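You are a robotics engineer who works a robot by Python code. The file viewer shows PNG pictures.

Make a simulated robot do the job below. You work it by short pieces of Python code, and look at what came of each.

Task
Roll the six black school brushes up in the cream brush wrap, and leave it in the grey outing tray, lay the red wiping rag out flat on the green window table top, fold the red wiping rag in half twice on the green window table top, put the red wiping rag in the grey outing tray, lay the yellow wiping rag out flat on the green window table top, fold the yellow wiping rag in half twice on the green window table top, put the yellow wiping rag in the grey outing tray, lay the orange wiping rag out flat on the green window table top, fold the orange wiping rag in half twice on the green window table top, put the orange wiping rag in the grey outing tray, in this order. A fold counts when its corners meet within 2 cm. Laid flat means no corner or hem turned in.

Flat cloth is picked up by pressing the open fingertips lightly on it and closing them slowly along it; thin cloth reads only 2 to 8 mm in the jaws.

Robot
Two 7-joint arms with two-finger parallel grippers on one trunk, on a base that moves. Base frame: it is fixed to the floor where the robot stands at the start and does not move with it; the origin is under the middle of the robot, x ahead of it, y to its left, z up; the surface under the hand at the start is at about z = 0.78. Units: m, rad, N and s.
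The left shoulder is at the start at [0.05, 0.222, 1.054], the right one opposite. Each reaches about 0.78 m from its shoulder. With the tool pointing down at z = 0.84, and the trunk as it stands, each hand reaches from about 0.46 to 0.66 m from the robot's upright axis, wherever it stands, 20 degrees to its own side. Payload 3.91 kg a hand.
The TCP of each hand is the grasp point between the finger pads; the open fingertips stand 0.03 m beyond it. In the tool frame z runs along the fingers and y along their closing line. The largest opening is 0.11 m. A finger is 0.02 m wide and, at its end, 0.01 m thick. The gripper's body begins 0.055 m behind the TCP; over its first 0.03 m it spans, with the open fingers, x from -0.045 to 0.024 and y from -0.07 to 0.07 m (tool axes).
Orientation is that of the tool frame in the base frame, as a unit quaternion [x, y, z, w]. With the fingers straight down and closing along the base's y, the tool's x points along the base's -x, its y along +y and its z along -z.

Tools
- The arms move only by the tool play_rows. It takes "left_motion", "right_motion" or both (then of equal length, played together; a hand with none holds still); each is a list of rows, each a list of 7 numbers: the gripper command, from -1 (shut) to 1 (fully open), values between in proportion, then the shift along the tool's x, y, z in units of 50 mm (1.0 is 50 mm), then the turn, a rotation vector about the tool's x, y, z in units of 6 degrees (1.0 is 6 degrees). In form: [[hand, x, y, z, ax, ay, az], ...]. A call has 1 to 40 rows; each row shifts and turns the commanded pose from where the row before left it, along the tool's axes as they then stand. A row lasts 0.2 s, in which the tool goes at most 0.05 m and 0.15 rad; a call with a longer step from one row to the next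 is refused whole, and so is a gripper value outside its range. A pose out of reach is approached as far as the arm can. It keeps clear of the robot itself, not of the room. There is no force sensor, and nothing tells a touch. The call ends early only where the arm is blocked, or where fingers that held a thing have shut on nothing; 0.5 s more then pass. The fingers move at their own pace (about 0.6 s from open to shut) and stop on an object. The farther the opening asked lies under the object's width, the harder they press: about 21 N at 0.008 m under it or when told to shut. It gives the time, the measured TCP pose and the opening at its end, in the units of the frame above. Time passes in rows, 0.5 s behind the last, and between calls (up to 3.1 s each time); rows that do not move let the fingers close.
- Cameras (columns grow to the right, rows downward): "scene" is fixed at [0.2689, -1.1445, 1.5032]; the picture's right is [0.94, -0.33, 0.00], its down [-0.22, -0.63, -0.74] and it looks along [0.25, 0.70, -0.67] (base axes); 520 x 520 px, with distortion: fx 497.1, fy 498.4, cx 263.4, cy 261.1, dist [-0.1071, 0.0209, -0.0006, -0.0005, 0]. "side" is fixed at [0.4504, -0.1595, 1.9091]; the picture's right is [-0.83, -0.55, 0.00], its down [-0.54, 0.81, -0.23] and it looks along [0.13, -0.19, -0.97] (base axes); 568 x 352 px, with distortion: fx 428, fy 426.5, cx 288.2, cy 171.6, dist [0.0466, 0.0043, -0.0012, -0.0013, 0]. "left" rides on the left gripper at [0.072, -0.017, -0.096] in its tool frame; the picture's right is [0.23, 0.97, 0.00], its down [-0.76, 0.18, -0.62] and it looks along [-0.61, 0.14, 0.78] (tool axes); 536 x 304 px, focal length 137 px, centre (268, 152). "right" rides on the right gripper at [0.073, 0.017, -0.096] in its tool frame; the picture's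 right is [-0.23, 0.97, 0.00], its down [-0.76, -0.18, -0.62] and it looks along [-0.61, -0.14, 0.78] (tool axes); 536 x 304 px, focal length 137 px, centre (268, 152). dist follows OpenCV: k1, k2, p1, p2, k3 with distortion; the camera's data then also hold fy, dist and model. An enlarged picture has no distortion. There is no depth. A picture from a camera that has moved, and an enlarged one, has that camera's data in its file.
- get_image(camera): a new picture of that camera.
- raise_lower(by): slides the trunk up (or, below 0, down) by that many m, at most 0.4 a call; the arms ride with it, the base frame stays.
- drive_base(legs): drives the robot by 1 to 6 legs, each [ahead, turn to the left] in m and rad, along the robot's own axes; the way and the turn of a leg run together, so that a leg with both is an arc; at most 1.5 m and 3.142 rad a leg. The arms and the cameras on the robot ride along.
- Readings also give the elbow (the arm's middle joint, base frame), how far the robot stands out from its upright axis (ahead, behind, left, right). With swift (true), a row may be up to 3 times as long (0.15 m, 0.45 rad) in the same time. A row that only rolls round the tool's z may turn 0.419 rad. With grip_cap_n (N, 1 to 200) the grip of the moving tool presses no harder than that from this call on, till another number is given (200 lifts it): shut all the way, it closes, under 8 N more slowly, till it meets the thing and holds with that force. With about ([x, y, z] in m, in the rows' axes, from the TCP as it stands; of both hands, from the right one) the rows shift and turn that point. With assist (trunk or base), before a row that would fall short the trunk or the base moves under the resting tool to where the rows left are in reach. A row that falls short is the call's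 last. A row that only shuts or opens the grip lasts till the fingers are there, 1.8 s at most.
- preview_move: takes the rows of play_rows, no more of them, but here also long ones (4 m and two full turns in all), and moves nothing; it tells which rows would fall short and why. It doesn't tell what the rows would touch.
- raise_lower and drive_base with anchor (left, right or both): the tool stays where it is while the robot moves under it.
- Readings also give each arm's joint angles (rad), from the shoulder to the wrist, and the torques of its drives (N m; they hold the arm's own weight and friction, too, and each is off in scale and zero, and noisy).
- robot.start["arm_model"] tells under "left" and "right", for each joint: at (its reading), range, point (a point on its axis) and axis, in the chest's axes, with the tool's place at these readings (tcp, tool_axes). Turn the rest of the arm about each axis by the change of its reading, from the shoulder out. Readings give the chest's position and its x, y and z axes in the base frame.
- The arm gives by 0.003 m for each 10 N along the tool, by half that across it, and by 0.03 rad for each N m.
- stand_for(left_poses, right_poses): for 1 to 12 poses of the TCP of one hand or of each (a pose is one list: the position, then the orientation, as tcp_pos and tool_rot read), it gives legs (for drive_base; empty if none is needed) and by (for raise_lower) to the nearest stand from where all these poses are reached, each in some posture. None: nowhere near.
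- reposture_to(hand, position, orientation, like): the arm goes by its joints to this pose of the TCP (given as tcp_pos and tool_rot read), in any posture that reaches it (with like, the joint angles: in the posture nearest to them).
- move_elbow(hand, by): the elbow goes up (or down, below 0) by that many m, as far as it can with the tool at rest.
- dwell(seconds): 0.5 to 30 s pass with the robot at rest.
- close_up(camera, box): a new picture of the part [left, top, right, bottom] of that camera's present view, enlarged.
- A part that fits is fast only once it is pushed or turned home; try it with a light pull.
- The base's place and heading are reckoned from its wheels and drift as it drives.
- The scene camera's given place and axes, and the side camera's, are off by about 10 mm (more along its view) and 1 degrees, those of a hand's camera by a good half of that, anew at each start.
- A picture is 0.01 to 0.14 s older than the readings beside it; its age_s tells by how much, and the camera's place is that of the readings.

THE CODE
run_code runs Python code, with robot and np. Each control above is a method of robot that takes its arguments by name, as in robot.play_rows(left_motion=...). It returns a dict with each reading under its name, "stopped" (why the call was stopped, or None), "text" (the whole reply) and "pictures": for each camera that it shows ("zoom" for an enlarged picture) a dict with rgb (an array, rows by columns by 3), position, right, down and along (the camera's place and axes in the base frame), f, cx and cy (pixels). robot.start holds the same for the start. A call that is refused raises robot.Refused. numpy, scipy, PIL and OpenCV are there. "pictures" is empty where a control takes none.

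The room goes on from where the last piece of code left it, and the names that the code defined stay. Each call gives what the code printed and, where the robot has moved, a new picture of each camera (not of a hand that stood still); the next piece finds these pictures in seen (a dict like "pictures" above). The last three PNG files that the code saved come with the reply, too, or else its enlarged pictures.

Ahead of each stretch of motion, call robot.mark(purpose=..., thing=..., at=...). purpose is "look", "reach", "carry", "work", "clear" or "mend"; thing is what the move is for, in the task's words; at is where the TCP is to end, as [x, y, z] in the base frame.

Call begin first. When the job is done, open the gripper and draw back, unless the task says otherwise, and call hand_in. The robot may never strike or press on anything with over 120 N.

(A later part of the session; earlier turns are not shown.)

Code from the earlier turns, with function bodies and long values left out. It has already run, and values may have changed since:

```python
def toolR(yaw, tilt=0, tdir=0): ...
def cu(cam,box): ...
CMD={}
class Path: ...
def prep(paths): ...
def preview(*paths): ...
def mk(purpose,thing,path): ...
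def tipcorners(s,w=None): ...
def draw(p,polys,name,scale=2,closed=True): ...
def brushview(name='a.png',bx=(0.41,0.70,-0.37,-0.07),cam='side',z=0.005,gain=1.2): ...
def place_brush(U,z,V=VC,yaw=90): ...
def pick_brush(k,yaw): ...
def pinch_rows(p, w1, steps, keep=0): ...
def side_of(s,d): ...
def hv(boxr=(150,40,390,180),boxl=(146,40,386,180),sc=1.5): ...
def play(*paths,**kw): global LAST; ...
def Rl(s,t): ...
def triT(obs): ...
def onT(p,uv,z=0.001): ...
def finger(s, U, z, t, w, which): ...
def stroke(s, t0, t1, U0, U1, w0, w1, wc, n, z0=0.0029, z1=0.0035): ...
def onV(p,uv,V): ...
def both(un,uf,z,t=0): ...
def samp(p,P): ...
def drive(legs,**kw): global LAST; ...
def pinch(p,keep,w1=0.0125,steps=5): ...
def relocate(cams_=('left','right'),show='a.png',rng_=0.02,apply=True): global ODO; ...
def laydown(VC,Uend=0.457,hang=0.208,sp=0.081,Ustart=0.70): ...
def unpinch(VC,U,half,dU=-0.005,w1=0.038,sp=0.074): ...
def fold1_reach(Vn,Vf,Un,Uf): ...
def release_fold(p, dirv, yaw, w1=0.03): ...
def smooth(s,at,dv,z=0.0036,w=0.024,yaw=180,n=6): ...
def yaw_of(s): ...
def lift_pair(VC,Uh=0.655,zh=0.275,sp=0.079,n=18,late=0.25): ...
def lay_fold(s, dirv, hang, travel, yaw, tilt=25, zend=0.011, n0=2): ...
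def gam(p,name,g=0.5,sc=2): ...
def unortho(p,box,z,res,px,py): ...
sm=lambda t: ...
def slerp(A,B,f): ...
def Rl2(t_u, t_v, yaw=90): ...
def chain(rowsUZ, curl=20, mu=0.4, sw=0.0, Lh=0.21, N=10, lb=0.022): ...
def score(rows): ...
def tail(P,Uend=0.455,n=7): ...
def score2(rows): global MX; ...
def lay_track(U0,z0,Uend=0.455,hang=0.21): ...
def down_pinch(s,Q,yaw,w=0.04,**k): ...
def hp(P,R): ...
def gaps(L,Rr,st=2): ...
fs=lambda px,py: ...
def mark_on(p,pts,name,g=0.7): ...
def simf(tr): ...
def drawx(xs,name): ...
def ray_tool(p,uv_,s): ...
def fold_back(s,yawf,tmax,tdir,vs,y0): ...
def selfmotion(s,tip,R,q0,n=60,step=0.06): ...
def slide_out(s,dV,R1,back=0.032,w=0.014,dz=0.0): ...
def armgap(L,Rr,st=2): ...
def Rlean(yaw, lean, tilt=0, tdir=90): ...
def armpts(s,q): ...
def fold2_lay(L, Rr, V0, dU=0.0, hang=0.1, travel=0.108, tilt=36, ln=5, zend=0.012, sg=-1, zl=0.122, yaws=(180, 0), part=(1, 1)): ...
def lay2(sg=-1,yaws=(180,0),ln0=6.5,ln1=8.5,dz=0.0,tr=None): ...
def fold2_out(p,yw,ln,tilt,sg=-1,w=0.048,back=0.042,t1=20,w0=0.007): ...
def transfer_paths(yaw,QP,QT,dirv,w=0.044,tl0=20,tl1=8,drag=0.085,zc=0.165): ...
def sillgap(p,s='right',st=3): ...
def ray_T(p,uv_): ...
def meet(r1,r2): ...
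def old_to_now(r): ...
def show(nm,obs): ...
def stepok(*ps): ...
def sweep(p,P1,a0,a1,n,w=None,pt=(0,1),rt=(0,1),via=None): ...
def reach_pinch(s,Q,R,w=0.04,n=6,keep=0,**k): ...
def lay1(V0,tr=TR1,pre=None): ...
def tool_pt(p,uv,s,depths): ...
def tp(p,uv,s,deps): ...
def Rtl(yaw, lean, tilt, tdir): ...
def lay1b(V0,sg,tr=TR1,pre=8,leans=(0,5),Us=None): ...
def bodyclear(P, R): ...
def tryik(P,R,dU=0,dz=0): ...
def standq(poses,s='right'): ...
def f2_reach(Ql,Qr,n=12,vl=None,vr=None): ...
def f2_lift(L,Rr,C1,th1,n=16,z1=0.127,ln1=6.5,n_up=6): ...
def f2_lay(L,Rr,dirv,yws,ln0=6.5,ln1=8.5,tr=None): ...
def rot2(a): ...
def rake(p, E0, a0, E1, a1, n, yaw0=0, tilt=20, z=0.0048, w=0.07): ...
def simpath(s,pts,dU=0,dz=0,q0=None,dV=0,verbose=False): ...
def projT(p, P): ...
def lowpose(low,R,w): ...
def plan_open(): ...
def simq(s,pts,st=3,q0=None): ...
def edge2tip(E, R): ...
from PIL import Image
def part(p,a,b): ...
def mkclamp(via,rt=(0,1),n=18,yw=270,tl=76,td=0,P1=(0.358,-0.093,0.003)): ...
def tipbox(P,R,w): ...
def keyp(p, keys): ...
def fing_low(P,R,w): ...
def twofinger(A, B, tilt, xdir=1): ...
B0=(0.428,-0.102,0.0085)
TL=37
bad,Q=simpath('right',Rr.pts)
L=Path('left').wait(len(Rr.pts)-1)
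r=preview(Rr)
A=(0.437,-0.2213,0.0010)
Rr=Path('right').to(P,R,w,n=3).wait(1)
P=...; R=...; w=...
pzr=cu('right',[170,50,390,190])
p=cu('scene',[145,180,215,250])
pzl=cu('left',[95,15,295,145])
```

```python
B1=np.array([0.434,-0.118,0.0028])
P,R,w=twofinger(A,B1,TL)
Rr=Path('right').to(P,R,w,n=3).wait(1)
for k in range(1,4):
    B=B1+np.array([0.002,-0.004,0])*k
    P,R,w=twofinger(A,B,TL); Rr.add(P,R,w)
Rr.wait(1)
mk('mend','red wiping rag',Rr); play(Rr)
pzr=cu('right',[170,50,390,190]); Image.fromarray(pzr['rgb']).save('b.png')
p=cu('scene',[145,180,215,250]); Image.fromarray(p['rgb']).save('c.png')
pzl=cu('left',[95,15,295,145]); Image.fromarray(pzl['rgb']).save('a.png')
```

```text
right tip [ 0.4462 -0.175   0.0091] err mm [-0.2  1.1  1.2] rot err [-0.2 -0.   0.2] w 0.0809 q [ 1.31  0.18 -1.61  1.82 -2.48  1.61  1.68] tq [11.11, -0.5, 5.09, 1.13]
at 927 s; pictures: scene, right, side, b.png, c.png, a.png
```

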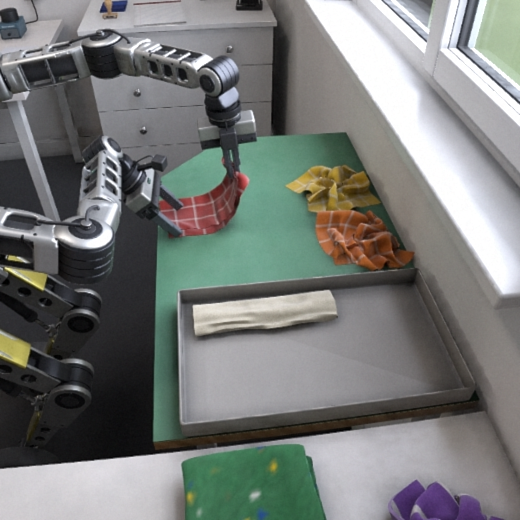

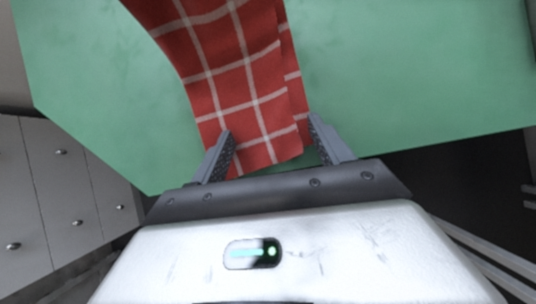

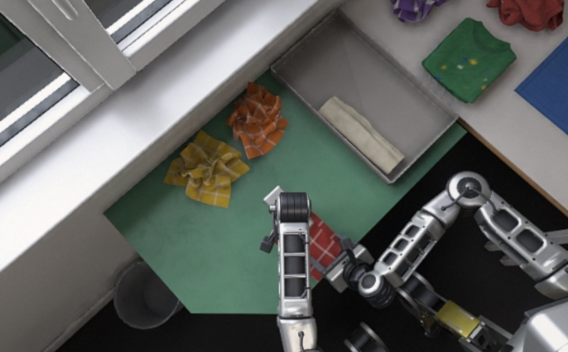

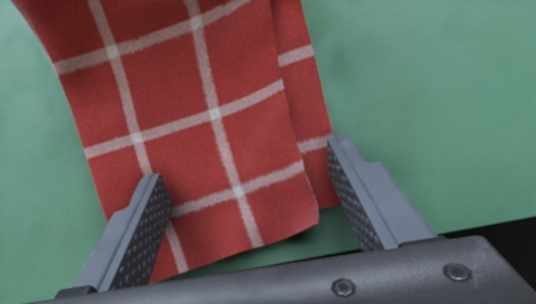

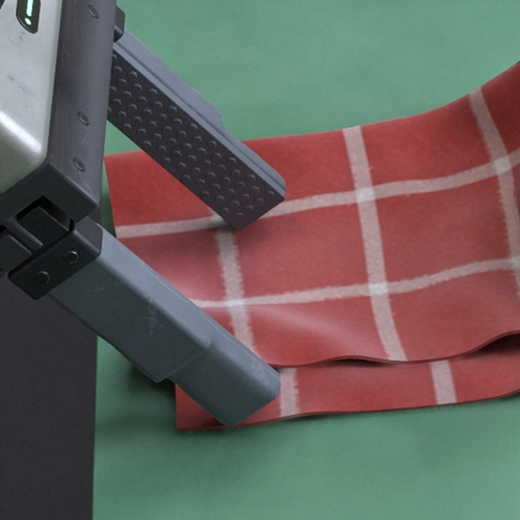

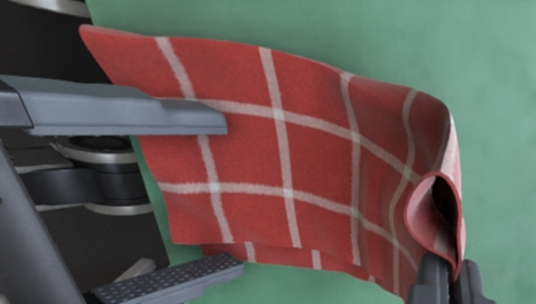

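```python
B1=np.array([0.440,-0.130,0.0008])
A=(0.437,-0.2213,0.0006)
P,R,w=twofinger(A,B1,TL)
Rr=Path('right').to(P,R,w,n=2).wait(1)
for k in range(1,4):
    B=B1+np.array([0.002,-0.004,0])*k
    P,R,w=twofinger(A,B,TL); Rr.add(P,R,w)
Rr.wait(1)
mk('mend','red wiping rag',Rr); play(Rr)
pzr=cu('right',[170,50,390,190]); Image.fromarray(pzr['rgb']).save('b.png')
p=cu('scene',[145,180,215,250]); Image.fromarray(p['rgb']).save('c.png')
pzl=cu('left',[95,15,295,145]); Image.fromarray(pzl['rgb']).save('a.png')
```

```text
right tip [ 0.4492 -0.1811  0.0089] err mm [-0.2  1.5  2.2] rot err [ 0.3 -0.2  0.3] w 0.0694 q [ 1.3   0.16 -1.6   1.79 -2.48  1.66  1.73] tq [10.03, -0.65, 4.93, 1.38]
at 928 s; pictures: scene, right, side, b.png, c.png, a.png
```

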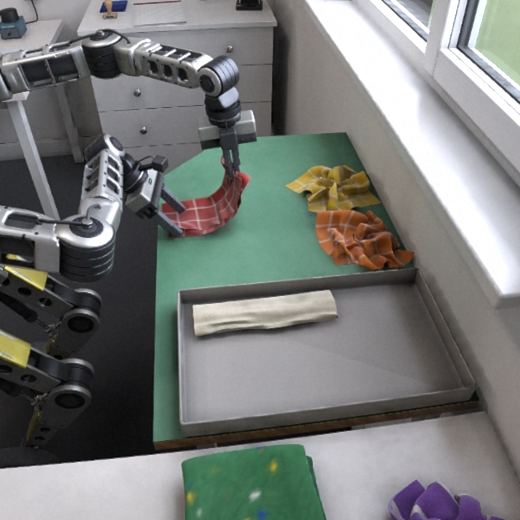

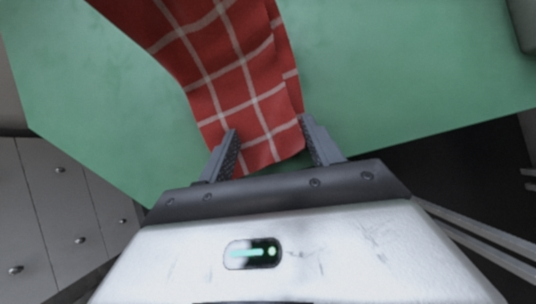

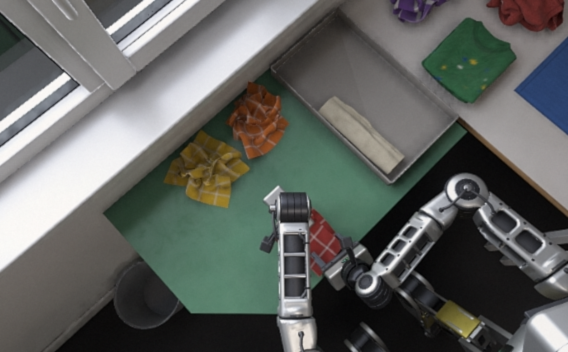

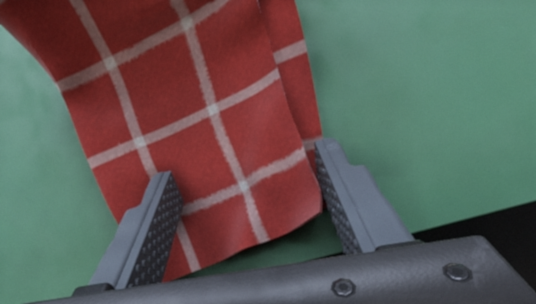

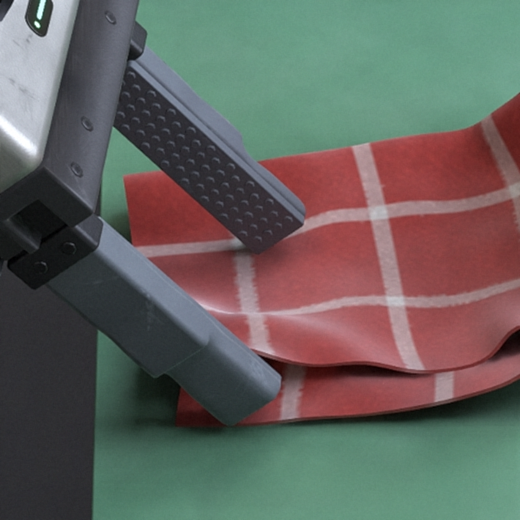

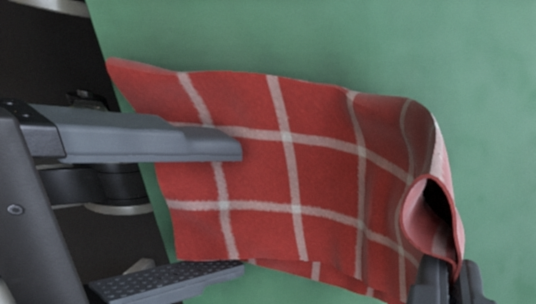

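```python
B=np.array([0.446,-0.142,0.0008])
Rr=Path('right')
A2=np.array([0.437,-0.2213,0.0018])
for dz in (0.003,0.006,0.011,0.018):
    d=B+np.array([0,0,dz])-A2; d*=np.linalg.norm(B-np.array(A))/np.linalg.norm(d)
    P,R,w=twofinger(A2,A2+d,TL); Rr.add(P,R,w)
print(stepok(Rr))
mk('mend','red wiping rag',Rr); play(Rr)
pzr=cu('right',[170,50,390,190]); Image.fromarray(pzr['rgb']).save('b.png')
p=cu('scene',[145,180,215,250]); Image.fromarray(p['rgb']).save('c.png')
pzl=cu('left',[95,15,295,145]); Image.fromarray(pzl['rgb']).save('a.png')
```

```text
max step 0.085 0.004
True
right tip [ 0.4495 -0.1848  0.0167] err mm [ 0.3 -0.1  0.7] rot err [-0.2 -0.2 -0. ] w 0.0694 q [ 1.26  0.29 -1.55  1.91 -2.55  1.54  1.81] tq [11.15, -0.21, 6.15, 1.98]
at 929 s; pictures: scene, right, side, b.png, c.png, a.png
```

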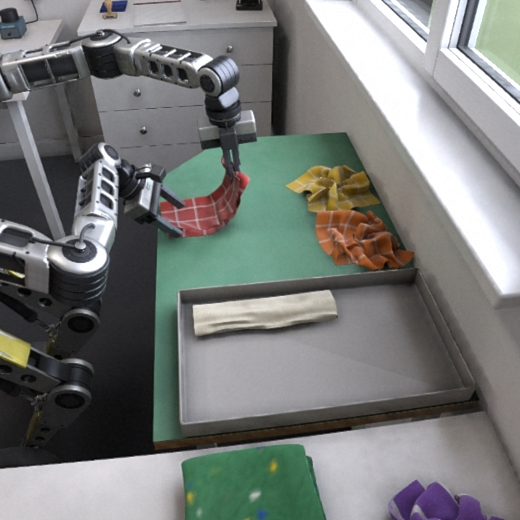

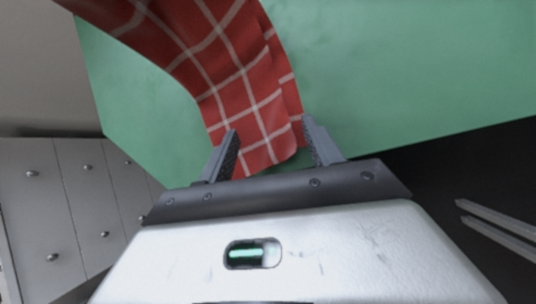

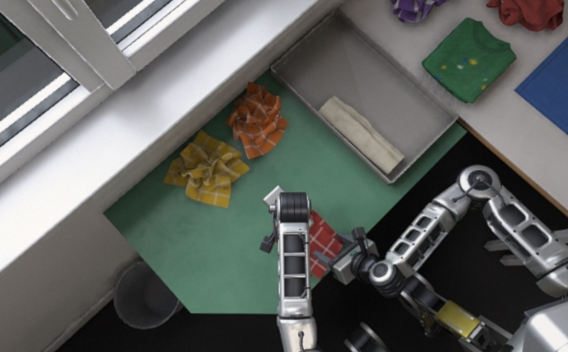

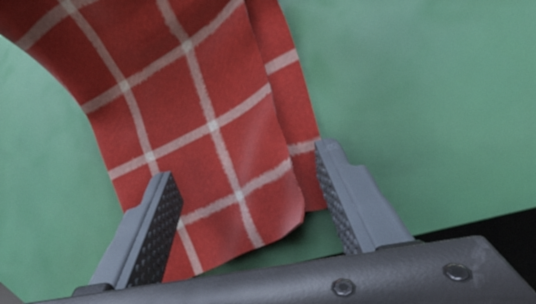

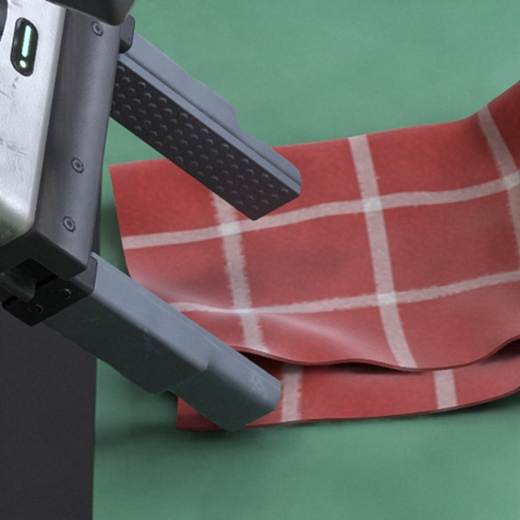

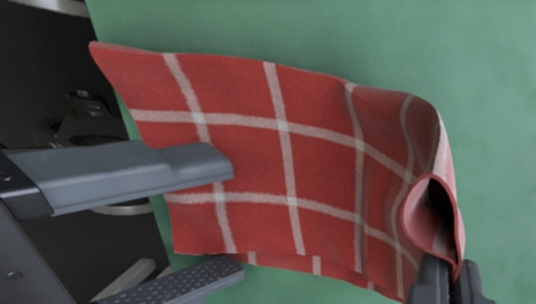

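```python
print('c3',triT([(pzl,(174,252)),(pzr,(303,222))]))
Rr=Path('right')
P0,R0,w0=CMD['right']
Rr.to(P0+np.array([0,-0.006,0.012]),R0,w0,n=2)
for (yw,tl,td) in [(-45,62,45),(135,62,45),(-50,68,40),(130,68,40)]:
    Rc=toolR(yw,tl,td); Pc=np.array([0.414,-0.205,0.024])-0.028*Rc[:,2]
    T=Path('right'); T.pts=list(Rr.pts)
    T.to(Pc,Rc,0.028,n=22 if yw>0 else 13,via=[np.array([0.42,-0.215,0.065])])
    bad,Q=simpath('right',T.pts); print((yw,tl,td),bad,np.round(Q[-1],2),stepok(T),np.round(Pc,3))
```

```text
c3 (array([ 0.4181, -0.206 ,  0.0274]), array([0.0014, 0.0014]))
max step 0.078 0.008
(-45, 62, 45) [] [ 0.52  0.76 -1.01  2.32 -2.82  0.87  2.18] True [ 0.397 -0.222  0.037]
max step 0.108 0.007
(135, 62, 45) [14, 15, 16, 17, 18, 19, 20, 21, 22, 23] [ 0.53  0.76 -1.01  2.32 -2.82  0.87 -0.95] True [ 0.397 -0.222  0.037]
max step 0.084 0.008
(-50, 68, 40) [11, 12, 13] [-0.19  0.   -0.32  2.33 -2.77  1.03  1.18] True [ 0.394 -0.222  0.034]
max step 0.105 0.007
(130, 68, 40) [14, 15, 16, 17, 18, 19, 20, 21, 22, 23, 24] [ 2.25 -0.36 -2.53  2.38 -2.82  1.33  1.23] True [ 0.394 -0.222  0.034]
at 929 s; pictures: none, as the robot has not moved
```

```python
yw,tl,td=-35,55,55
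Rc=toolR(yw,tl,td); Pc=np.array([0.414,-0.208,0.024])-0.03*Rc[:,2]
T=Path('right'); T.pts=list(Rr.pts)
T.to(Pc,Rc,0.028,n=10,via=[np.array([0.425,-0.215,0.065])])
bad,Q=simpath('right',T.pts); print(bad,np.round(Q[-1],2),stepok(T),np.round(Pc,3),bodyclear(Pc,Rc))
print([np.round(min(f[1] for f in fing_low(*x)),3) for x in T.pts])
L=Path('left').wait(len(T.pts)-1); armgap(L,T,3)
r=preview(T); print(r['text'][:100])
if 'every row' in r['text'] and not bad:
    mk('mend','red wiping rag',T); play(T)
    pzr=cu('right',[200,60,340,180]); Image.fromarray(pzr['rgb']).save('b.png')
    p=cu('scene',[145,180,215,250]); Image.fromarray(p['rgb']).save('c.png')
    pzl=cu('left',[95,15,295,145]); Image.fromarray(pzl['rgb']).save('a.png')
```

```text
max step 0.091 0.01
[] [ 0.87  0.87 -1.22  2.25 -2.41  0.78  2.04] True [ 0.4   -0.228  0.041] 0.0519271212987539
[np.float64(0.001), np.float64(0.007), np.float64(0.013), np.float64(0.013), np.float64(0.015), np.float64(0.019), np.float64(0.022), np.float64(0.026), np.float64(0.027), np.float64(0.027), np.float64(0.025), np.float64(0.023), np.float64(0.022)]
(0, 47, (0.18)) (3, 51, (0.18)) (6, 84, (0.18)) (9, 110, (0.18)) (12, 140, (0.18))
[ 1.69  0.11 -1.62  0.87  1.61 -1.54 -0.83] [ 0.87  0.87 -1.22  2.25 -2.41  0.78  2.04]
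12 rows: every row is in reach
every row is in reach
right tip [ 0.4001 -0.2278  0.0409] err mm [ 0.2  0.3 -0.3] rot err [ 0.1  0.1 -0. ] w 0.0282 q [ 0.88  0.88 -1.22  2.25 -2.42  0.77  2.04] tq [9.51, 2.42, 5.86, 3.18]
at 932 s; pictures: scene, right, side, b.png, c.png, a.png
```

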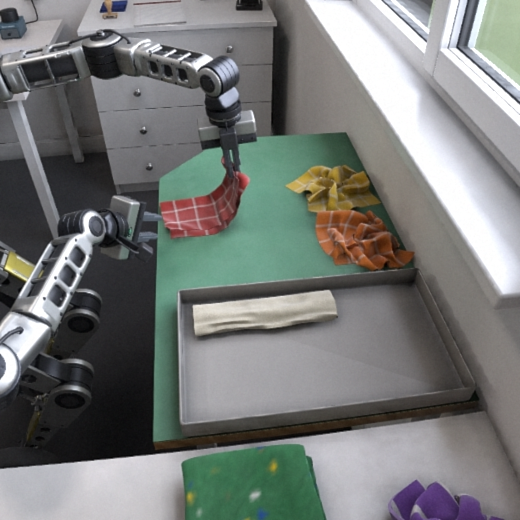

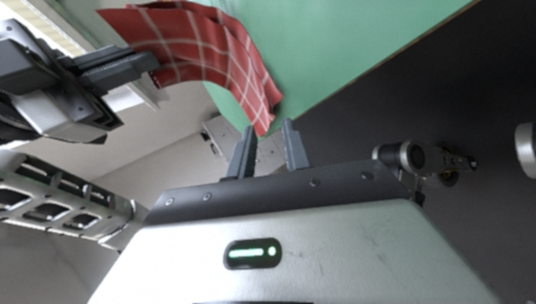

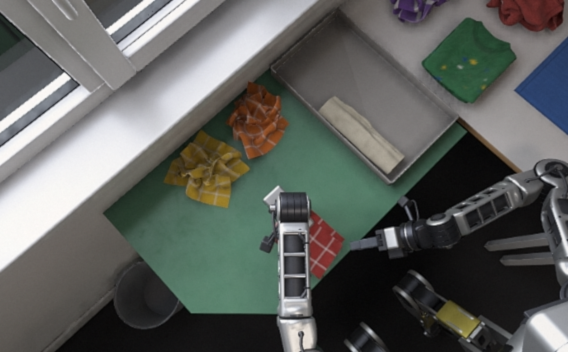

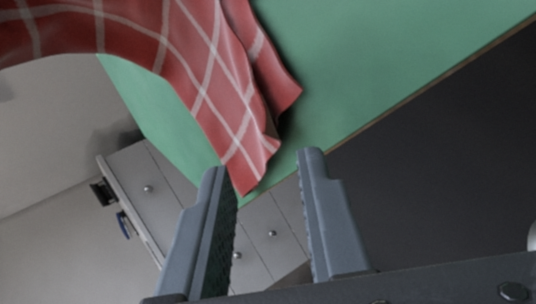

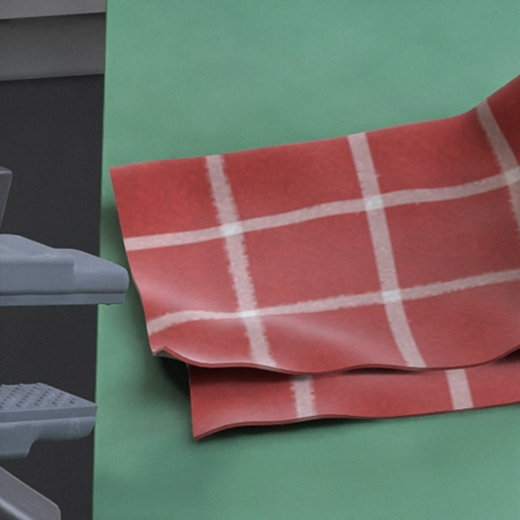

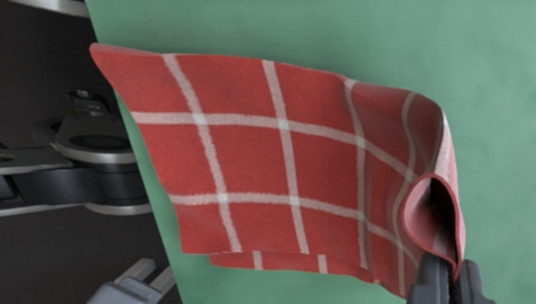

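```python
c3=triT([(pzl,(182,252)),(pzr,(280,142)),(p,(163,349))]);print('c3',c3)
c4=triT([(pzl,(213,265)),(pzr,(302,90)),(p,(196,438))]);print('c4',c4)
print('hem stripe',triT([(pzl,(172,199)),(p,(149,328))]))
print('edge s1',triT([(pzl,(237,251)),(p,(266,365))]))
print('x12',triT([(pzl,(222,198)),(p,(249,314))]))
print('bot s1',triT([(pzl,(259,270)),(p,(307,418))]))
print('spine end',triT([(pzl,(90,46)),(pzr,(243,195)),(p,(110,169))]))
pz2=cu('right',[250,85,300,135]); Image.fromarray(pz2['rgb']).save('a.png')
p2=cu('scene',[158,218,182,242]); Image.fromarray(p2['rgb']).save('b.png')
```

```text
c3 (array([ 0.4171, -0.2086,  0.0192]), array([0.001 , 0.0038, 0.0038]))
c4 (array([ 0.4273, -0.2272,  0.0038]), array([0.0011, 0.0006, 0.001 ]))
hem stripe (array([ 0.4135, -0.1798,  0.0069]), array([0.0008, 0.0008]))
edge s1 (array([ 0.4482, -0.2073,  0.0119]), array([0.0009, 0.0009]))
x12 (array([ 0.4422, -0.1742,  0.0051]), array([0.0014, 0.0014]))
bot s1 (array([ 0.4588, -0.2248,  0.0054]), array([0.0013, 0.0013]))
spine end (array([ 0.4022, -0.1086,  0.0138]), array([0.0024, 0.0021, 0.0005]))
at 932 s; pictures: a.png, b.png
```

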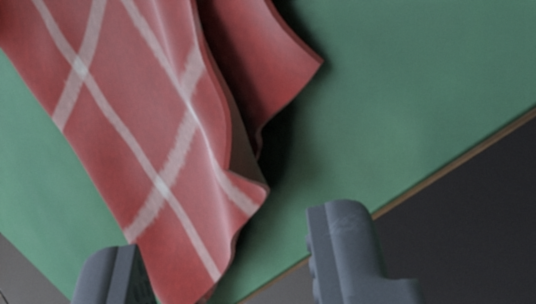

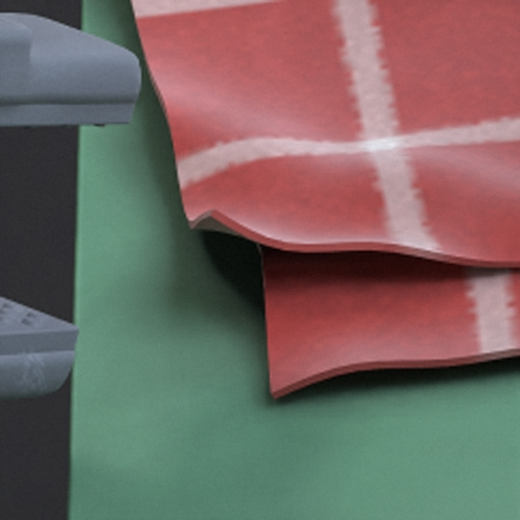

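```python
c3=triT([(pzl,(182,252)),(pz2,(229,172)),(p2,(214,213))]);print('c3',c3)
v1=triT([(pz2,(268,189)),(p2,(190,226))]);print('hem vertex',v1)
v2=triT([(pz2,(229,120)),(p2,(290,247))]);print('edge vertex',v2)
print(np.round(Rc,3))
```

```text
c3 (array([ 0.4202, -0.2079,  0.0223]), array([0.0014, 0.0004, 0.0012]))
hem vertex (array([ 0.4157, -0.1949,  0.009 ]), array([0.0004, 0.0004]))
edge vertex (array([ 0.4306, -0.2088,  0.0159]), array([0.0012, 0.0012]))
[[ 0.819 -0.329  0.47 ]
 [-0.574 -0.47   0.671]
 [ 0.    -0.819 -0.574]]
at 932 s; pictures: none, as the robot has not moved
```

```python
E=np.array([0.4248,-0.2015,0.0128]); y=Rc[:,1]
Rr=Path('right').to(E+np.array([-0.013,-0.018,0.004])-0.012*y,Rc,0.024,n=3).to(E-0.012*y,Rc,0.024,n=4)
print([np.round(min(f[1] for f in fing_low(*x)),4) for x in Rr.pts])
mk('mend','red wiping rag',Rr); play(Rr)
pzr=cu('right',[235,85,305,145]); Image.fromarray(pzr['rgb']).save('b.png')
p=cu('scene',[155,210,190,245]); Image.fromarray(p['rgb']).save('c.png')
pzl=cu('left',[135,85,215,135]); Image.fromarray(pzl['rgb']).save('a.png')
```

```text
[np.float64(0.0215), np.float64(0.0179), np.float64(0.0123), np.float64(0.0086), np.float64(0.0078), np.float64(0.0066), np.float64(0.0054), np.float64(0.0046)]
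right tip [ 0.4287 -0.1954  0.0218] err mm [-0.   0.5 -0.8] rot err [ 0.1  0.1 -0. ] w 0.0251 q [ 0.9   0.73 -1.26  2.09 -2.45  0.76  2.03] tq [9.63, 0.97, 5.91, 3.41]
at 934 s; pictures: scene, right, side, b.png, c.png, a.png
```

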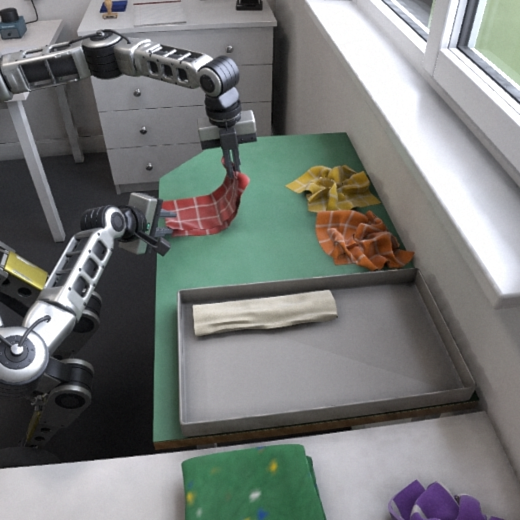

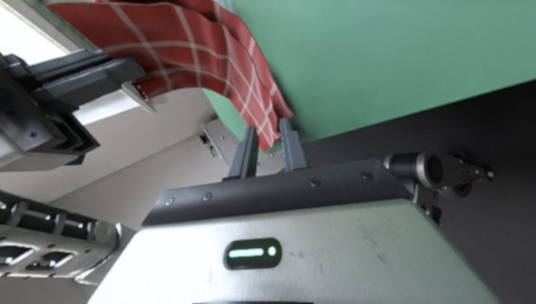

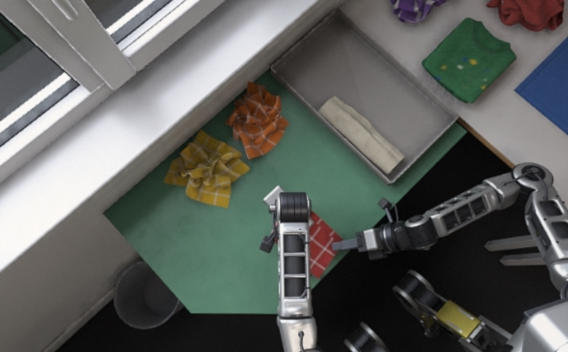

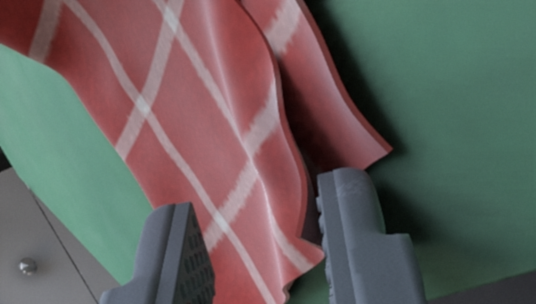

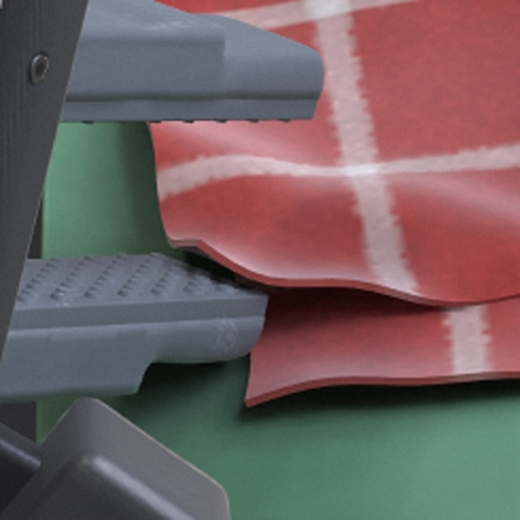

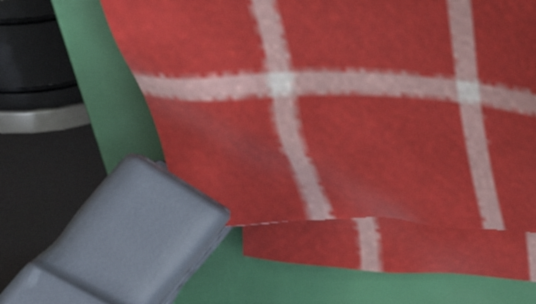

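```python
Pn,Rn=CMD['right'][:2]
for nm,o in [('c3',[(pzr,(300,233)),(p,(190,241))]),('v1',[(pzr,(325,256)),(p,(169,243))]),('v2',[(pzr,(305,185)),(p,(268,281))]),('c4',[(pzr,(393,150)),(p,(247,404))]),('padcorner',[(pzr,(318,173)),(p,(268,295))])]:
    X,e=triT(o); print(nm,X,e,np.round(Rn.T@(X-Pn),4))
```

```text
c3 [ 0.4237 -0.2087  0.0232] [0.0007 0.0007] [ 0.0032  0.0072 -0.0113]
v1 [ 0.4182 -0.1972  0.0144] [0.0006 0.0006] [-0.0079  0.0108 -0.0011]
v2 [ 0.4327 -0.2099  0.0167] [0.0009 0.0009] [ 0.0113  0.0102 -0.0042]
c4 [ 0.429  -0.2239  0.0053] [0.0003 0.0003] [ 0.0163  0.0273 -0.0088]
padcorner [ 0.433  -0.2096  0.0133] [0.0001 0.0001] [ 0.0114  0.0127 -0.0019]
at 934 s; pictures: none, as the robot has not moved
```

```python
z=Rc[:,2]
Rr=Path('right').add(E-0.009*y+0.001*z,Rc,0.018).add(E-0.0068*y+0.002*z,Rc,0.0135).add(E-0.0035*y+0.002*z,Rc,0.0).wait(2)
mk('mend','red wiping rag',Rr); play(Rr)
pzr=cu('right',[225,75,315,155]); Image.fromarray(pzr['rgb']).save('b.png')
p=cu('scene',[150,195,205,250]); Image.fromarray(p['rgb']).save('c.png')
pzl=cu('left',[95,15,295,145]); Image.fromarray(pzl['rgb']).save('a.png')
```

```text
right tip [ 0.427  -0.1978  0.0141] err mm [ 0.2  0.7 -0.4] rot err [ 0.2 -0.1 -0. ] w 0.0019 q [ 0.88  0.73 -1.26  2.08 -2.46  0.74  2.02] tq [10.04, 0.93, 5.97, 3.53]
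at 935 s; pictures: scene, right, side, b.png, c.png, a.png
```

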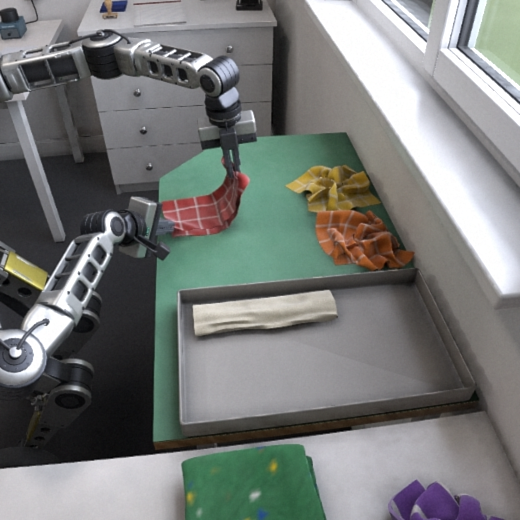

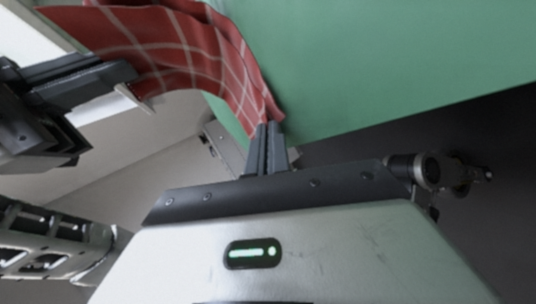

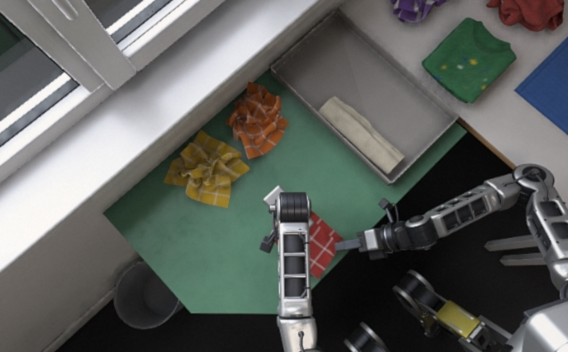

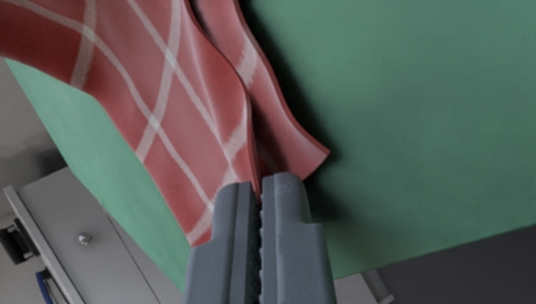

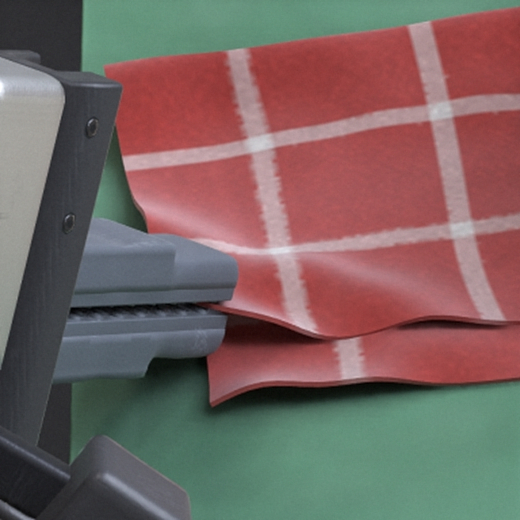

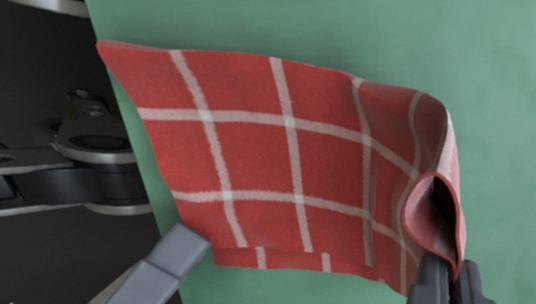

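```python
P0=CMD['right'][0]
Rr=Path('right').to(P0+np.array([0.002,0.002,0.022]),Rc,0.0,n=3).to(P0+np.array([0.008,-0.013,0.024]),Rc,0.0,n=5)
mk('mend','red wiping rag',Rr); play(Rr)
pzr=cu('right',[225,65,325,155]); Image.fromarray(pzr['rgb']).save('b.png')
p=cu('scene',[150,185,215,250]); Image.fromarray(p['rgb']).save('c.png')
pzl=cu('left',[95,15,295,145]); Image.fromarray(pzl['rgb']).save('a.png')
```

```text
right tip [ 0.4354 -0.2115  0.0382] err mm [ 0.5  0.  -0.3] rot err [ 0.2 -0.2 -0.1] w 0.0019 q [ 0.93  0.78 -1.23  2.1  -2.35  0.76  1.98] tq [9.83, 1.85, 6.12, 3.2]
at 937 s; pictures: scene, right, side, b.png, c.png, a.png
```

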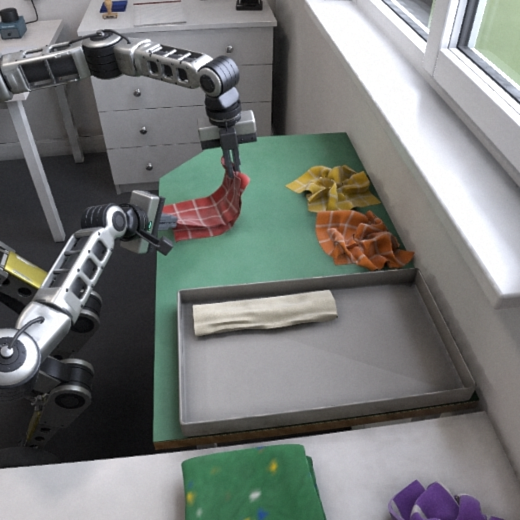

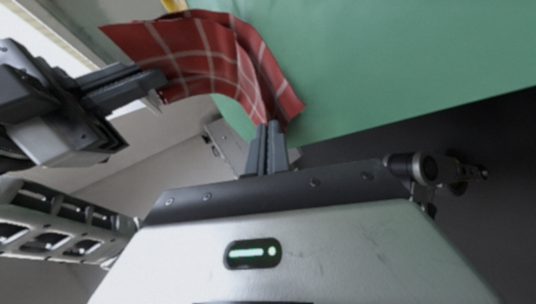

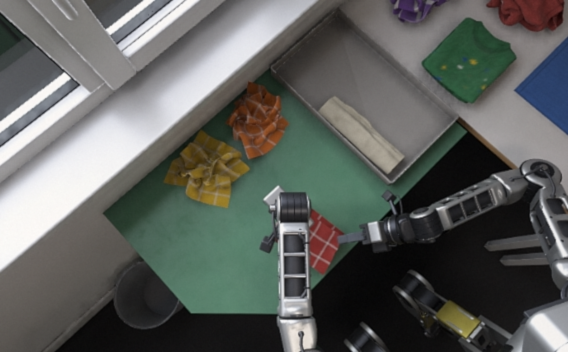

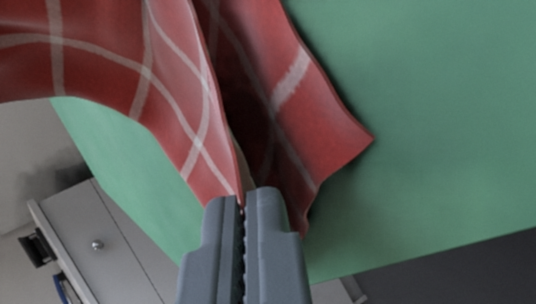

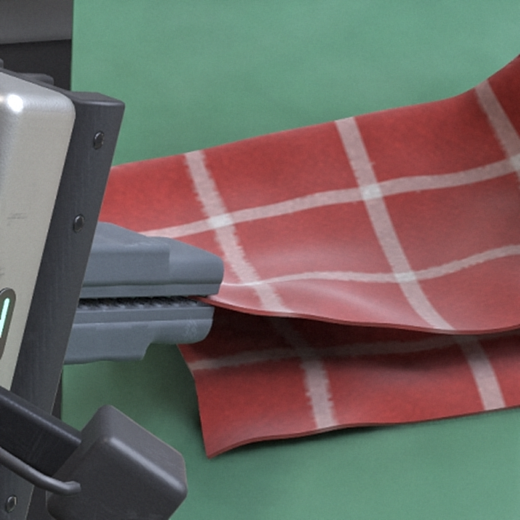

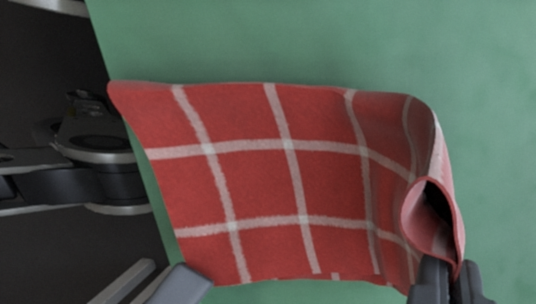

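```python
print('c4',triT([(pzr,(374,138)),(p,(210,458))]))
print('bot s1',triT([(pzr,(304,54)),(p,(325,428))]))
print('x11',triT([(pzl,(208,148)),(p,(220,220))]))
print('spine s1',triT([(pzl,(177,86)),(p,(194,153))]))
print('x21',triT([(pzl,(287,143)),(p,(370,192))]))
print('spine s2',triT([(pzl,(269,83)),(p,(345,119))]))
print('top s2',triT([(pzl,(316,273)),(p,(441,329))]))
print('bot s2',triT([(pzl,(335,279)),(p,(495,408))]))
```

```text
c4 (array([ 0.4378, -0.2334, -0.0015]), array([0.0006, 0.0006]))
bot s1 (array([ 0.4691, -0.2338,  0.0065]), array([0.0008, 0.0008]))
x11 (array([ 0.441 , -0.1441,  0.0093]), array([0.0011, 0.0011]))
spine s1 (array([ 0.4338, -0.1162,  0.0128]), array([0.0014, 0.0014]))
x21 (array([ 0.4831, -0.1329,  0.0065]), array([0.0013, 0.0013]))
spine s2 (array([ 0.4772, -0.1048,  0.0122]), array([0.0013, 0.0013]))
top s2 (array([ 0.5012, -0.2119,  0.0187]), array([0.0009, 0.0009]))
bot s2 (array([ 0.5132, -0.2263,  0.0015]), array([0.0016, 0.0016]))
at 937 s; pictures: none, as the robot has not moved
```

```python
P0=CMD['right'][0]
Rr=Path('right').to(np.array([0.433,-0.2085,0.0155]),Rc,0.0,n=4)
P1=Rr.pts[-1][0]
Rr.add(P1-0.006*y,Rc,0.016).add(P1-0.009*y,Rc,0.022)
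Rr.to(P1-0.009*y+np.array([-0.013,-0.018,0.006]),Rc,0.024,n=3)
A=(0.445,-0.231,0.0010); B0=(0.420,-0.113,0.0095)
P,R,w=twofinger(A,B0,TL); print(P,w)
Rr.to(P+np.array([-0.003,0,0.022]),R,0.11,n=11,via=[np.array([0.41,-0.215,0.075])])
print(stepok(Rr)); bad,Q=simpath('right',Rr.pts); print(bad,np.round(Q[-1],2))
L=Path('left').wait(len(Rr.pts)-1); armgap(L,Rr,3)
print([np.round(min(f[1] for f in fing_low(*x)),3) for x in Rr.pts])
r=preview(Rr); print(r['text'][:100])
if 'every row' in r['text'] and not bad:
    mk('mend','red wiping rag',Rr); play(Rr)
    pzr=cu('right',[170,50,390,190]); Image.fromarray(pzr['rgb']).save('b.png')
    p=cu('scene',[145,180,215,250]); Image.fromarray(p['rgb']).save('c.png')
    pzl=cu('left',[95,15,295,145]); Image.fromarray(pzl['rgb']).save('a.png')
```

```text
[ 0.4404 -0.1708  0.0113] 0.1109183608886591
max step 0.102 0.01
True
[] [ 1.36  0.31 -1.58  1.96 -2.42  1.45  1.52]
(0, 107, (0.18)) (3, 114, (0.18)) (6, 108, (0.18)) (9, 125, (0.18)) (12, 106, (0.18)) (15, 79, (0.2)) (18, 54, (0.2)) (20, 55, (0.18))
[ 1.69  0.11 -1.62  0.87  1.61 -1.54 -0.83] [ 1.36  0.31 -1.58  1.96 -2.42  1.45  1.52]
[np.float64(0.03), np.float64(0.026), np.float64(0.019), np.float64(0.012), np.float64(0.007), np.float64(0.006), np.float64(0.006), np.float64(0.007), np.float64(0.009), np.float64(0.011), np.float64(0.012), np.float64(0.014), np.float64(0.019), np.float64(0.024), np.float64(0.026), np.float64(0.024), np.float64(0.022), np.float64(0.02), np.float64(0.019), np.float64(0.02), np.float64(0.023)]
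20 rows: every row is in reach
every row is in reach
right tip [ 0.4383 -0.1704  0.0323] err mm [ 0.9  0.4 -1. ] rot err [-0.1  0.   0.1] w 0.11 q [ 1.37  0.3  -1.6   1.95 -2.42  1.44  1.52] tq [12.5, -0.34, 6.45, 1.62]
at 941 s; pictures: scene, right, side, b.png, c.png, a.png
```

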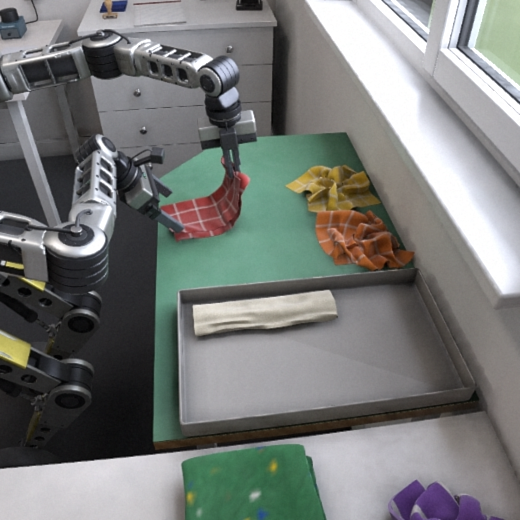

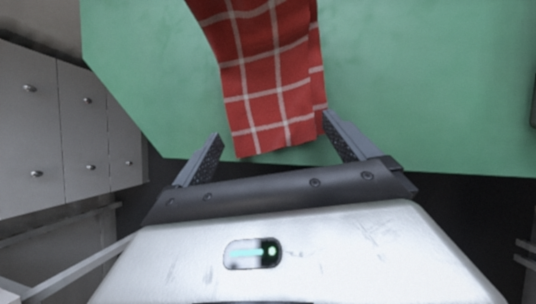

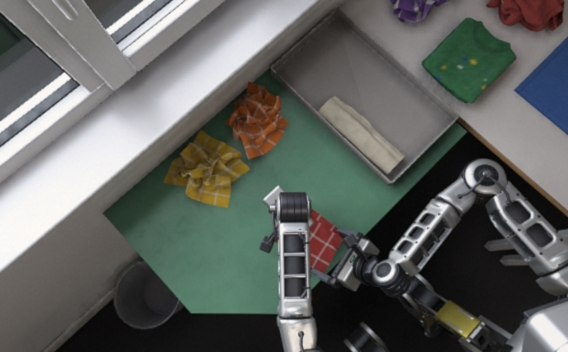

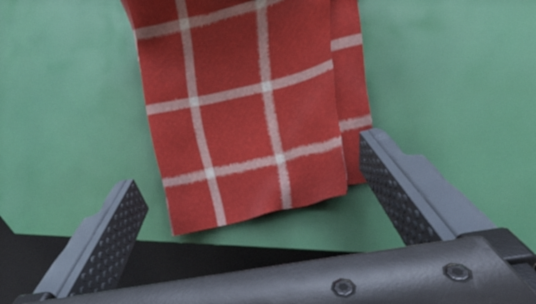

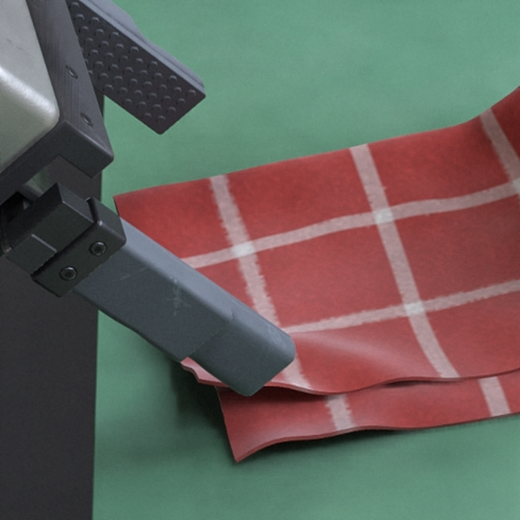

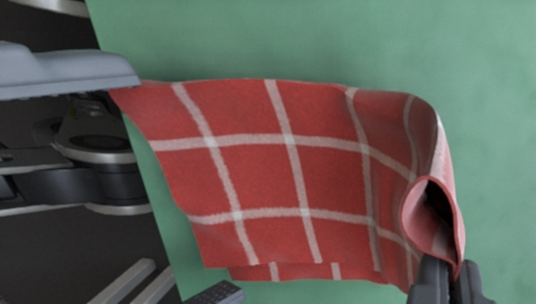

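```python
print('c3',triT([(pzl,(205,268)),(pzr,(346,194))]))
print('c4',triT([(pzl,(232,279)),(p,(238,462))]))
print('spine end',triT([(pzr,(173,235)),(p,(114,197))]))
print('spine s1',triT([(pzl,(177,84)),(pzr,(163,183)),(p,(218,176))]))
print('spine s2',triT([(pzl,(269,80)),(pzr,(147,110)),(p,(358,146))]))
print('x11',triT([(pzl,(211,141)),(pzr,(210,174)),(p,(243,249))]))
print('top s1',triT([(pzl,(255,265)),(pzr,(341,141)),(p,(308,391))]))
print('bot s1',triT([(pzl,(276,280)),(pzr,(371,120)),(p,(346,429))]))
print('top s2',triT([(pzl,(319,263)),(pzr,(333,63)),(p,(451,377))]))
print('bot s2',triT([(pzl,(337,279)),(pzr,(362,39)),(p,(501,415))]))
```

```text
c3 (array([ 0.4295, -0.2198,  0.0206]), array([0.0008, 0.0008]))
c4 (array([ 0.4383, -0.2383,  0.0026]), array([0.0016, 0.0016]))
spine end (array([ 0.4035, -0.1225,  0.0128]), array([0.0001, 0.0001]))
spine s1 (array([ 0.4343, -0.1154,  0.0133]), array([0.0015, 0.0005, 0.0011]))
spine s2 (array([ 0.4778, -0.1039,  0.0124]), array([0.0018, 0.0009, 0.001 ]))
x11 (array([ 0.441 , -0.1418,  0.0042]), array([0.0012, 0.0005, 0.0009]))
top s1 (array([ 0.459 , -0.2179,  0.0101]), array([0.002 , 0.0001, 0.002 ]))
bot s1 (array([ 0.4703, -0.2324,  0.0062]), array([0.0015, 0.0009, 0.001 ]))
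top s2 (array([ 0.5015, -0.2118,  0.0057]), array([0.0015, 0.0007, 0.0009]))
bot s2 (array([ 0.5149, -0.2265,  0.002 ]), array([0.0019, 0.0009, 0.0011]))
at 941 s; pictures: none, as the robot has not moved
```

```python
S=np.array([0.4343,-0.1154]); a_=np.array([0.97,0.243]); n_=np.array([0.243,-0.97])
def sp(al,ac,z): return np.r_[S+al*a_+ac*n_,z]
A=sp(-0.010,0.1125,0.0012)
Rr=Path('right')
P,R,w=twofinger(A,sp(-0.014,-0.0072,0.0088),TL); print(w)
Rr.to(P+np.array([0,0,0.012]),R,0.11,n=2).to(P,R,0.11,n=3).wait(1)
for ac,z_ in [(0.0015,0.0086),(0.0055,0.0082),(0.0095,0.0062),(0.0135,0.0038),(0.017,0.002)]:
    P,R,w=twofinger(A,sp(-0.014,ac-0.005,z_),TL); Rr.add(P,R,w)
Rr.wait(1)
print([round(x[2],4) for x in Rr.pts])
mk('mend','red wiping rag',Rr); play(Rr)
pzr=cu('right',[170,50,390,190]); Image.fromarray(pzr['rgb']).save('b.png')
p=cu('scene',[145,180,215,250]); Image.fromarray(p['rgb']).save('c.png')
pzl=cu('left',[95,15,295,145]); Image.fromarray(pzl['rgb']).save('a.png')
```

```text
0.1100046601237219
[np.float64(0.11), np.float64(0.11), np.float64(0.11), np.float64(0.11), np.float64(0.11), np.float64(0.11), np.float64(0.11), np.float64(0.1063), np.float64(0.1023), np.float64(0.0982), np.float64(0.0941), np.float64(0.0906), np.float64(0.0906)]
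right tip [ 0.4454 -0.175   0.0092] err mm [-0.   1.5  1.5] rot err [ 0.2 -0.3  0.1] w 0.0899 q [ 1.35  0.32 -1.65  1.92 -2.46  1.37  1.43] tq [10.74, 0.45, 5.05, 1.53]
at 944 s; pictures: scene, right, side, b.png, c.png, a.png
```

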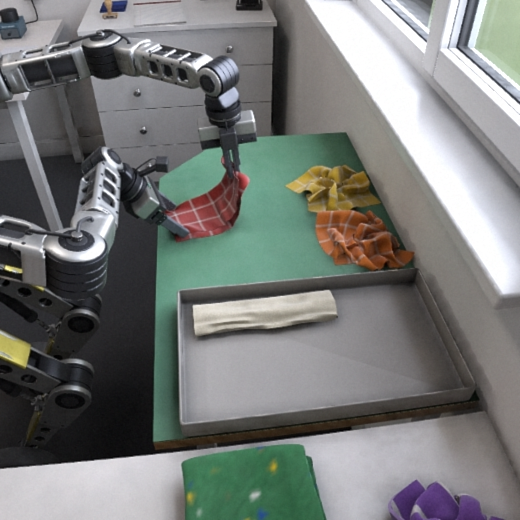

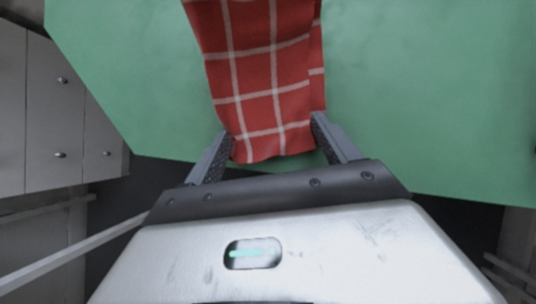

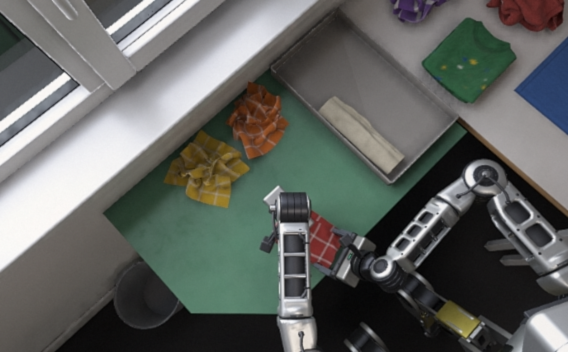

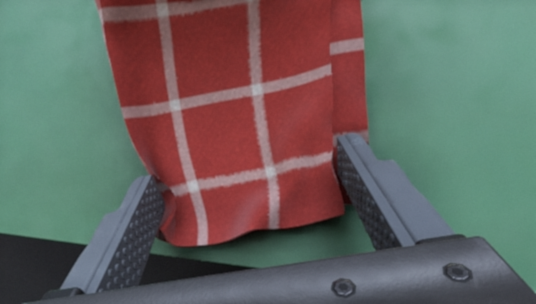

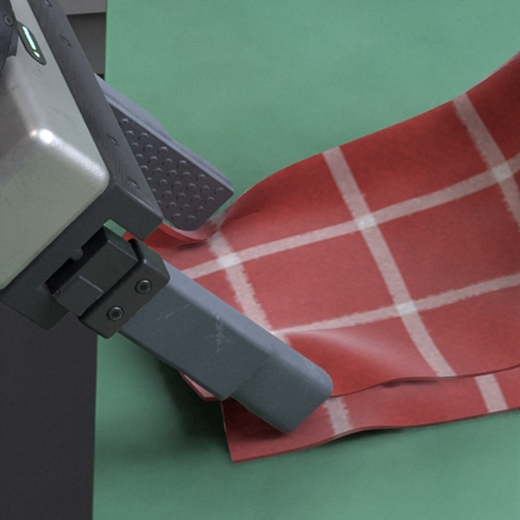

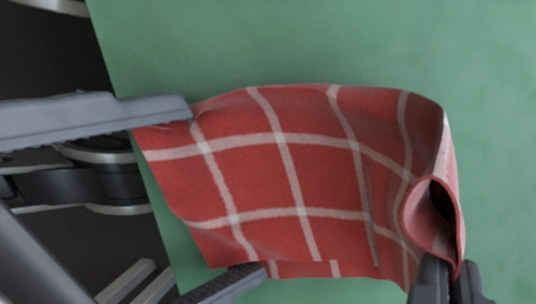

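```python
Bp=sp(-0.014,0.012,0.0025)
Rr=Path('right')
for ac,z_ in [(0.1125,0.005),(0.115,0.012),(0.121,0.02),(0.127,0.028)]:
    P,R,w=twofinger(sp(-0.010,ac,z_),Bp,TL); Rr.add(P,R,w)
print([round(x[2],4) for x in Rr.pts],stepok(Rr))
mk('mend','red wiping rag',Rr); play(Rr)
pzr=cu('right',[170,50,390,190]); Image.fromarray(pzr['rgb']).save('b.png')
p=cu('scene',[145,180,215,250]); Image.fromarray(p['rgb']).save('c.png')
pzl=cu('left',[95,15,295,145]); Image.fromarray(pzl['rgb']).save('a.png')
```

```text
max step 0.067 0.004
[np.float64(0.0906), np.float64(0.0906), np.float64(0.0935), np.float64(0.1005), np.float64(0.1079)] True
right tip [ 0.4468 -0.1813  0.021 ] err mm [-0.1  0.9 -0.1] rot err [ 0.1 -0.1  0.3] w 0.1076 q [ 1.42  0.2  -1.7   1.87 -2.43  1.56  1.38] tq [12.17, -0.48, 5.91, 1.04]
at 945 s; pictures: scene, right, side, b.png, c.png, a.png
```

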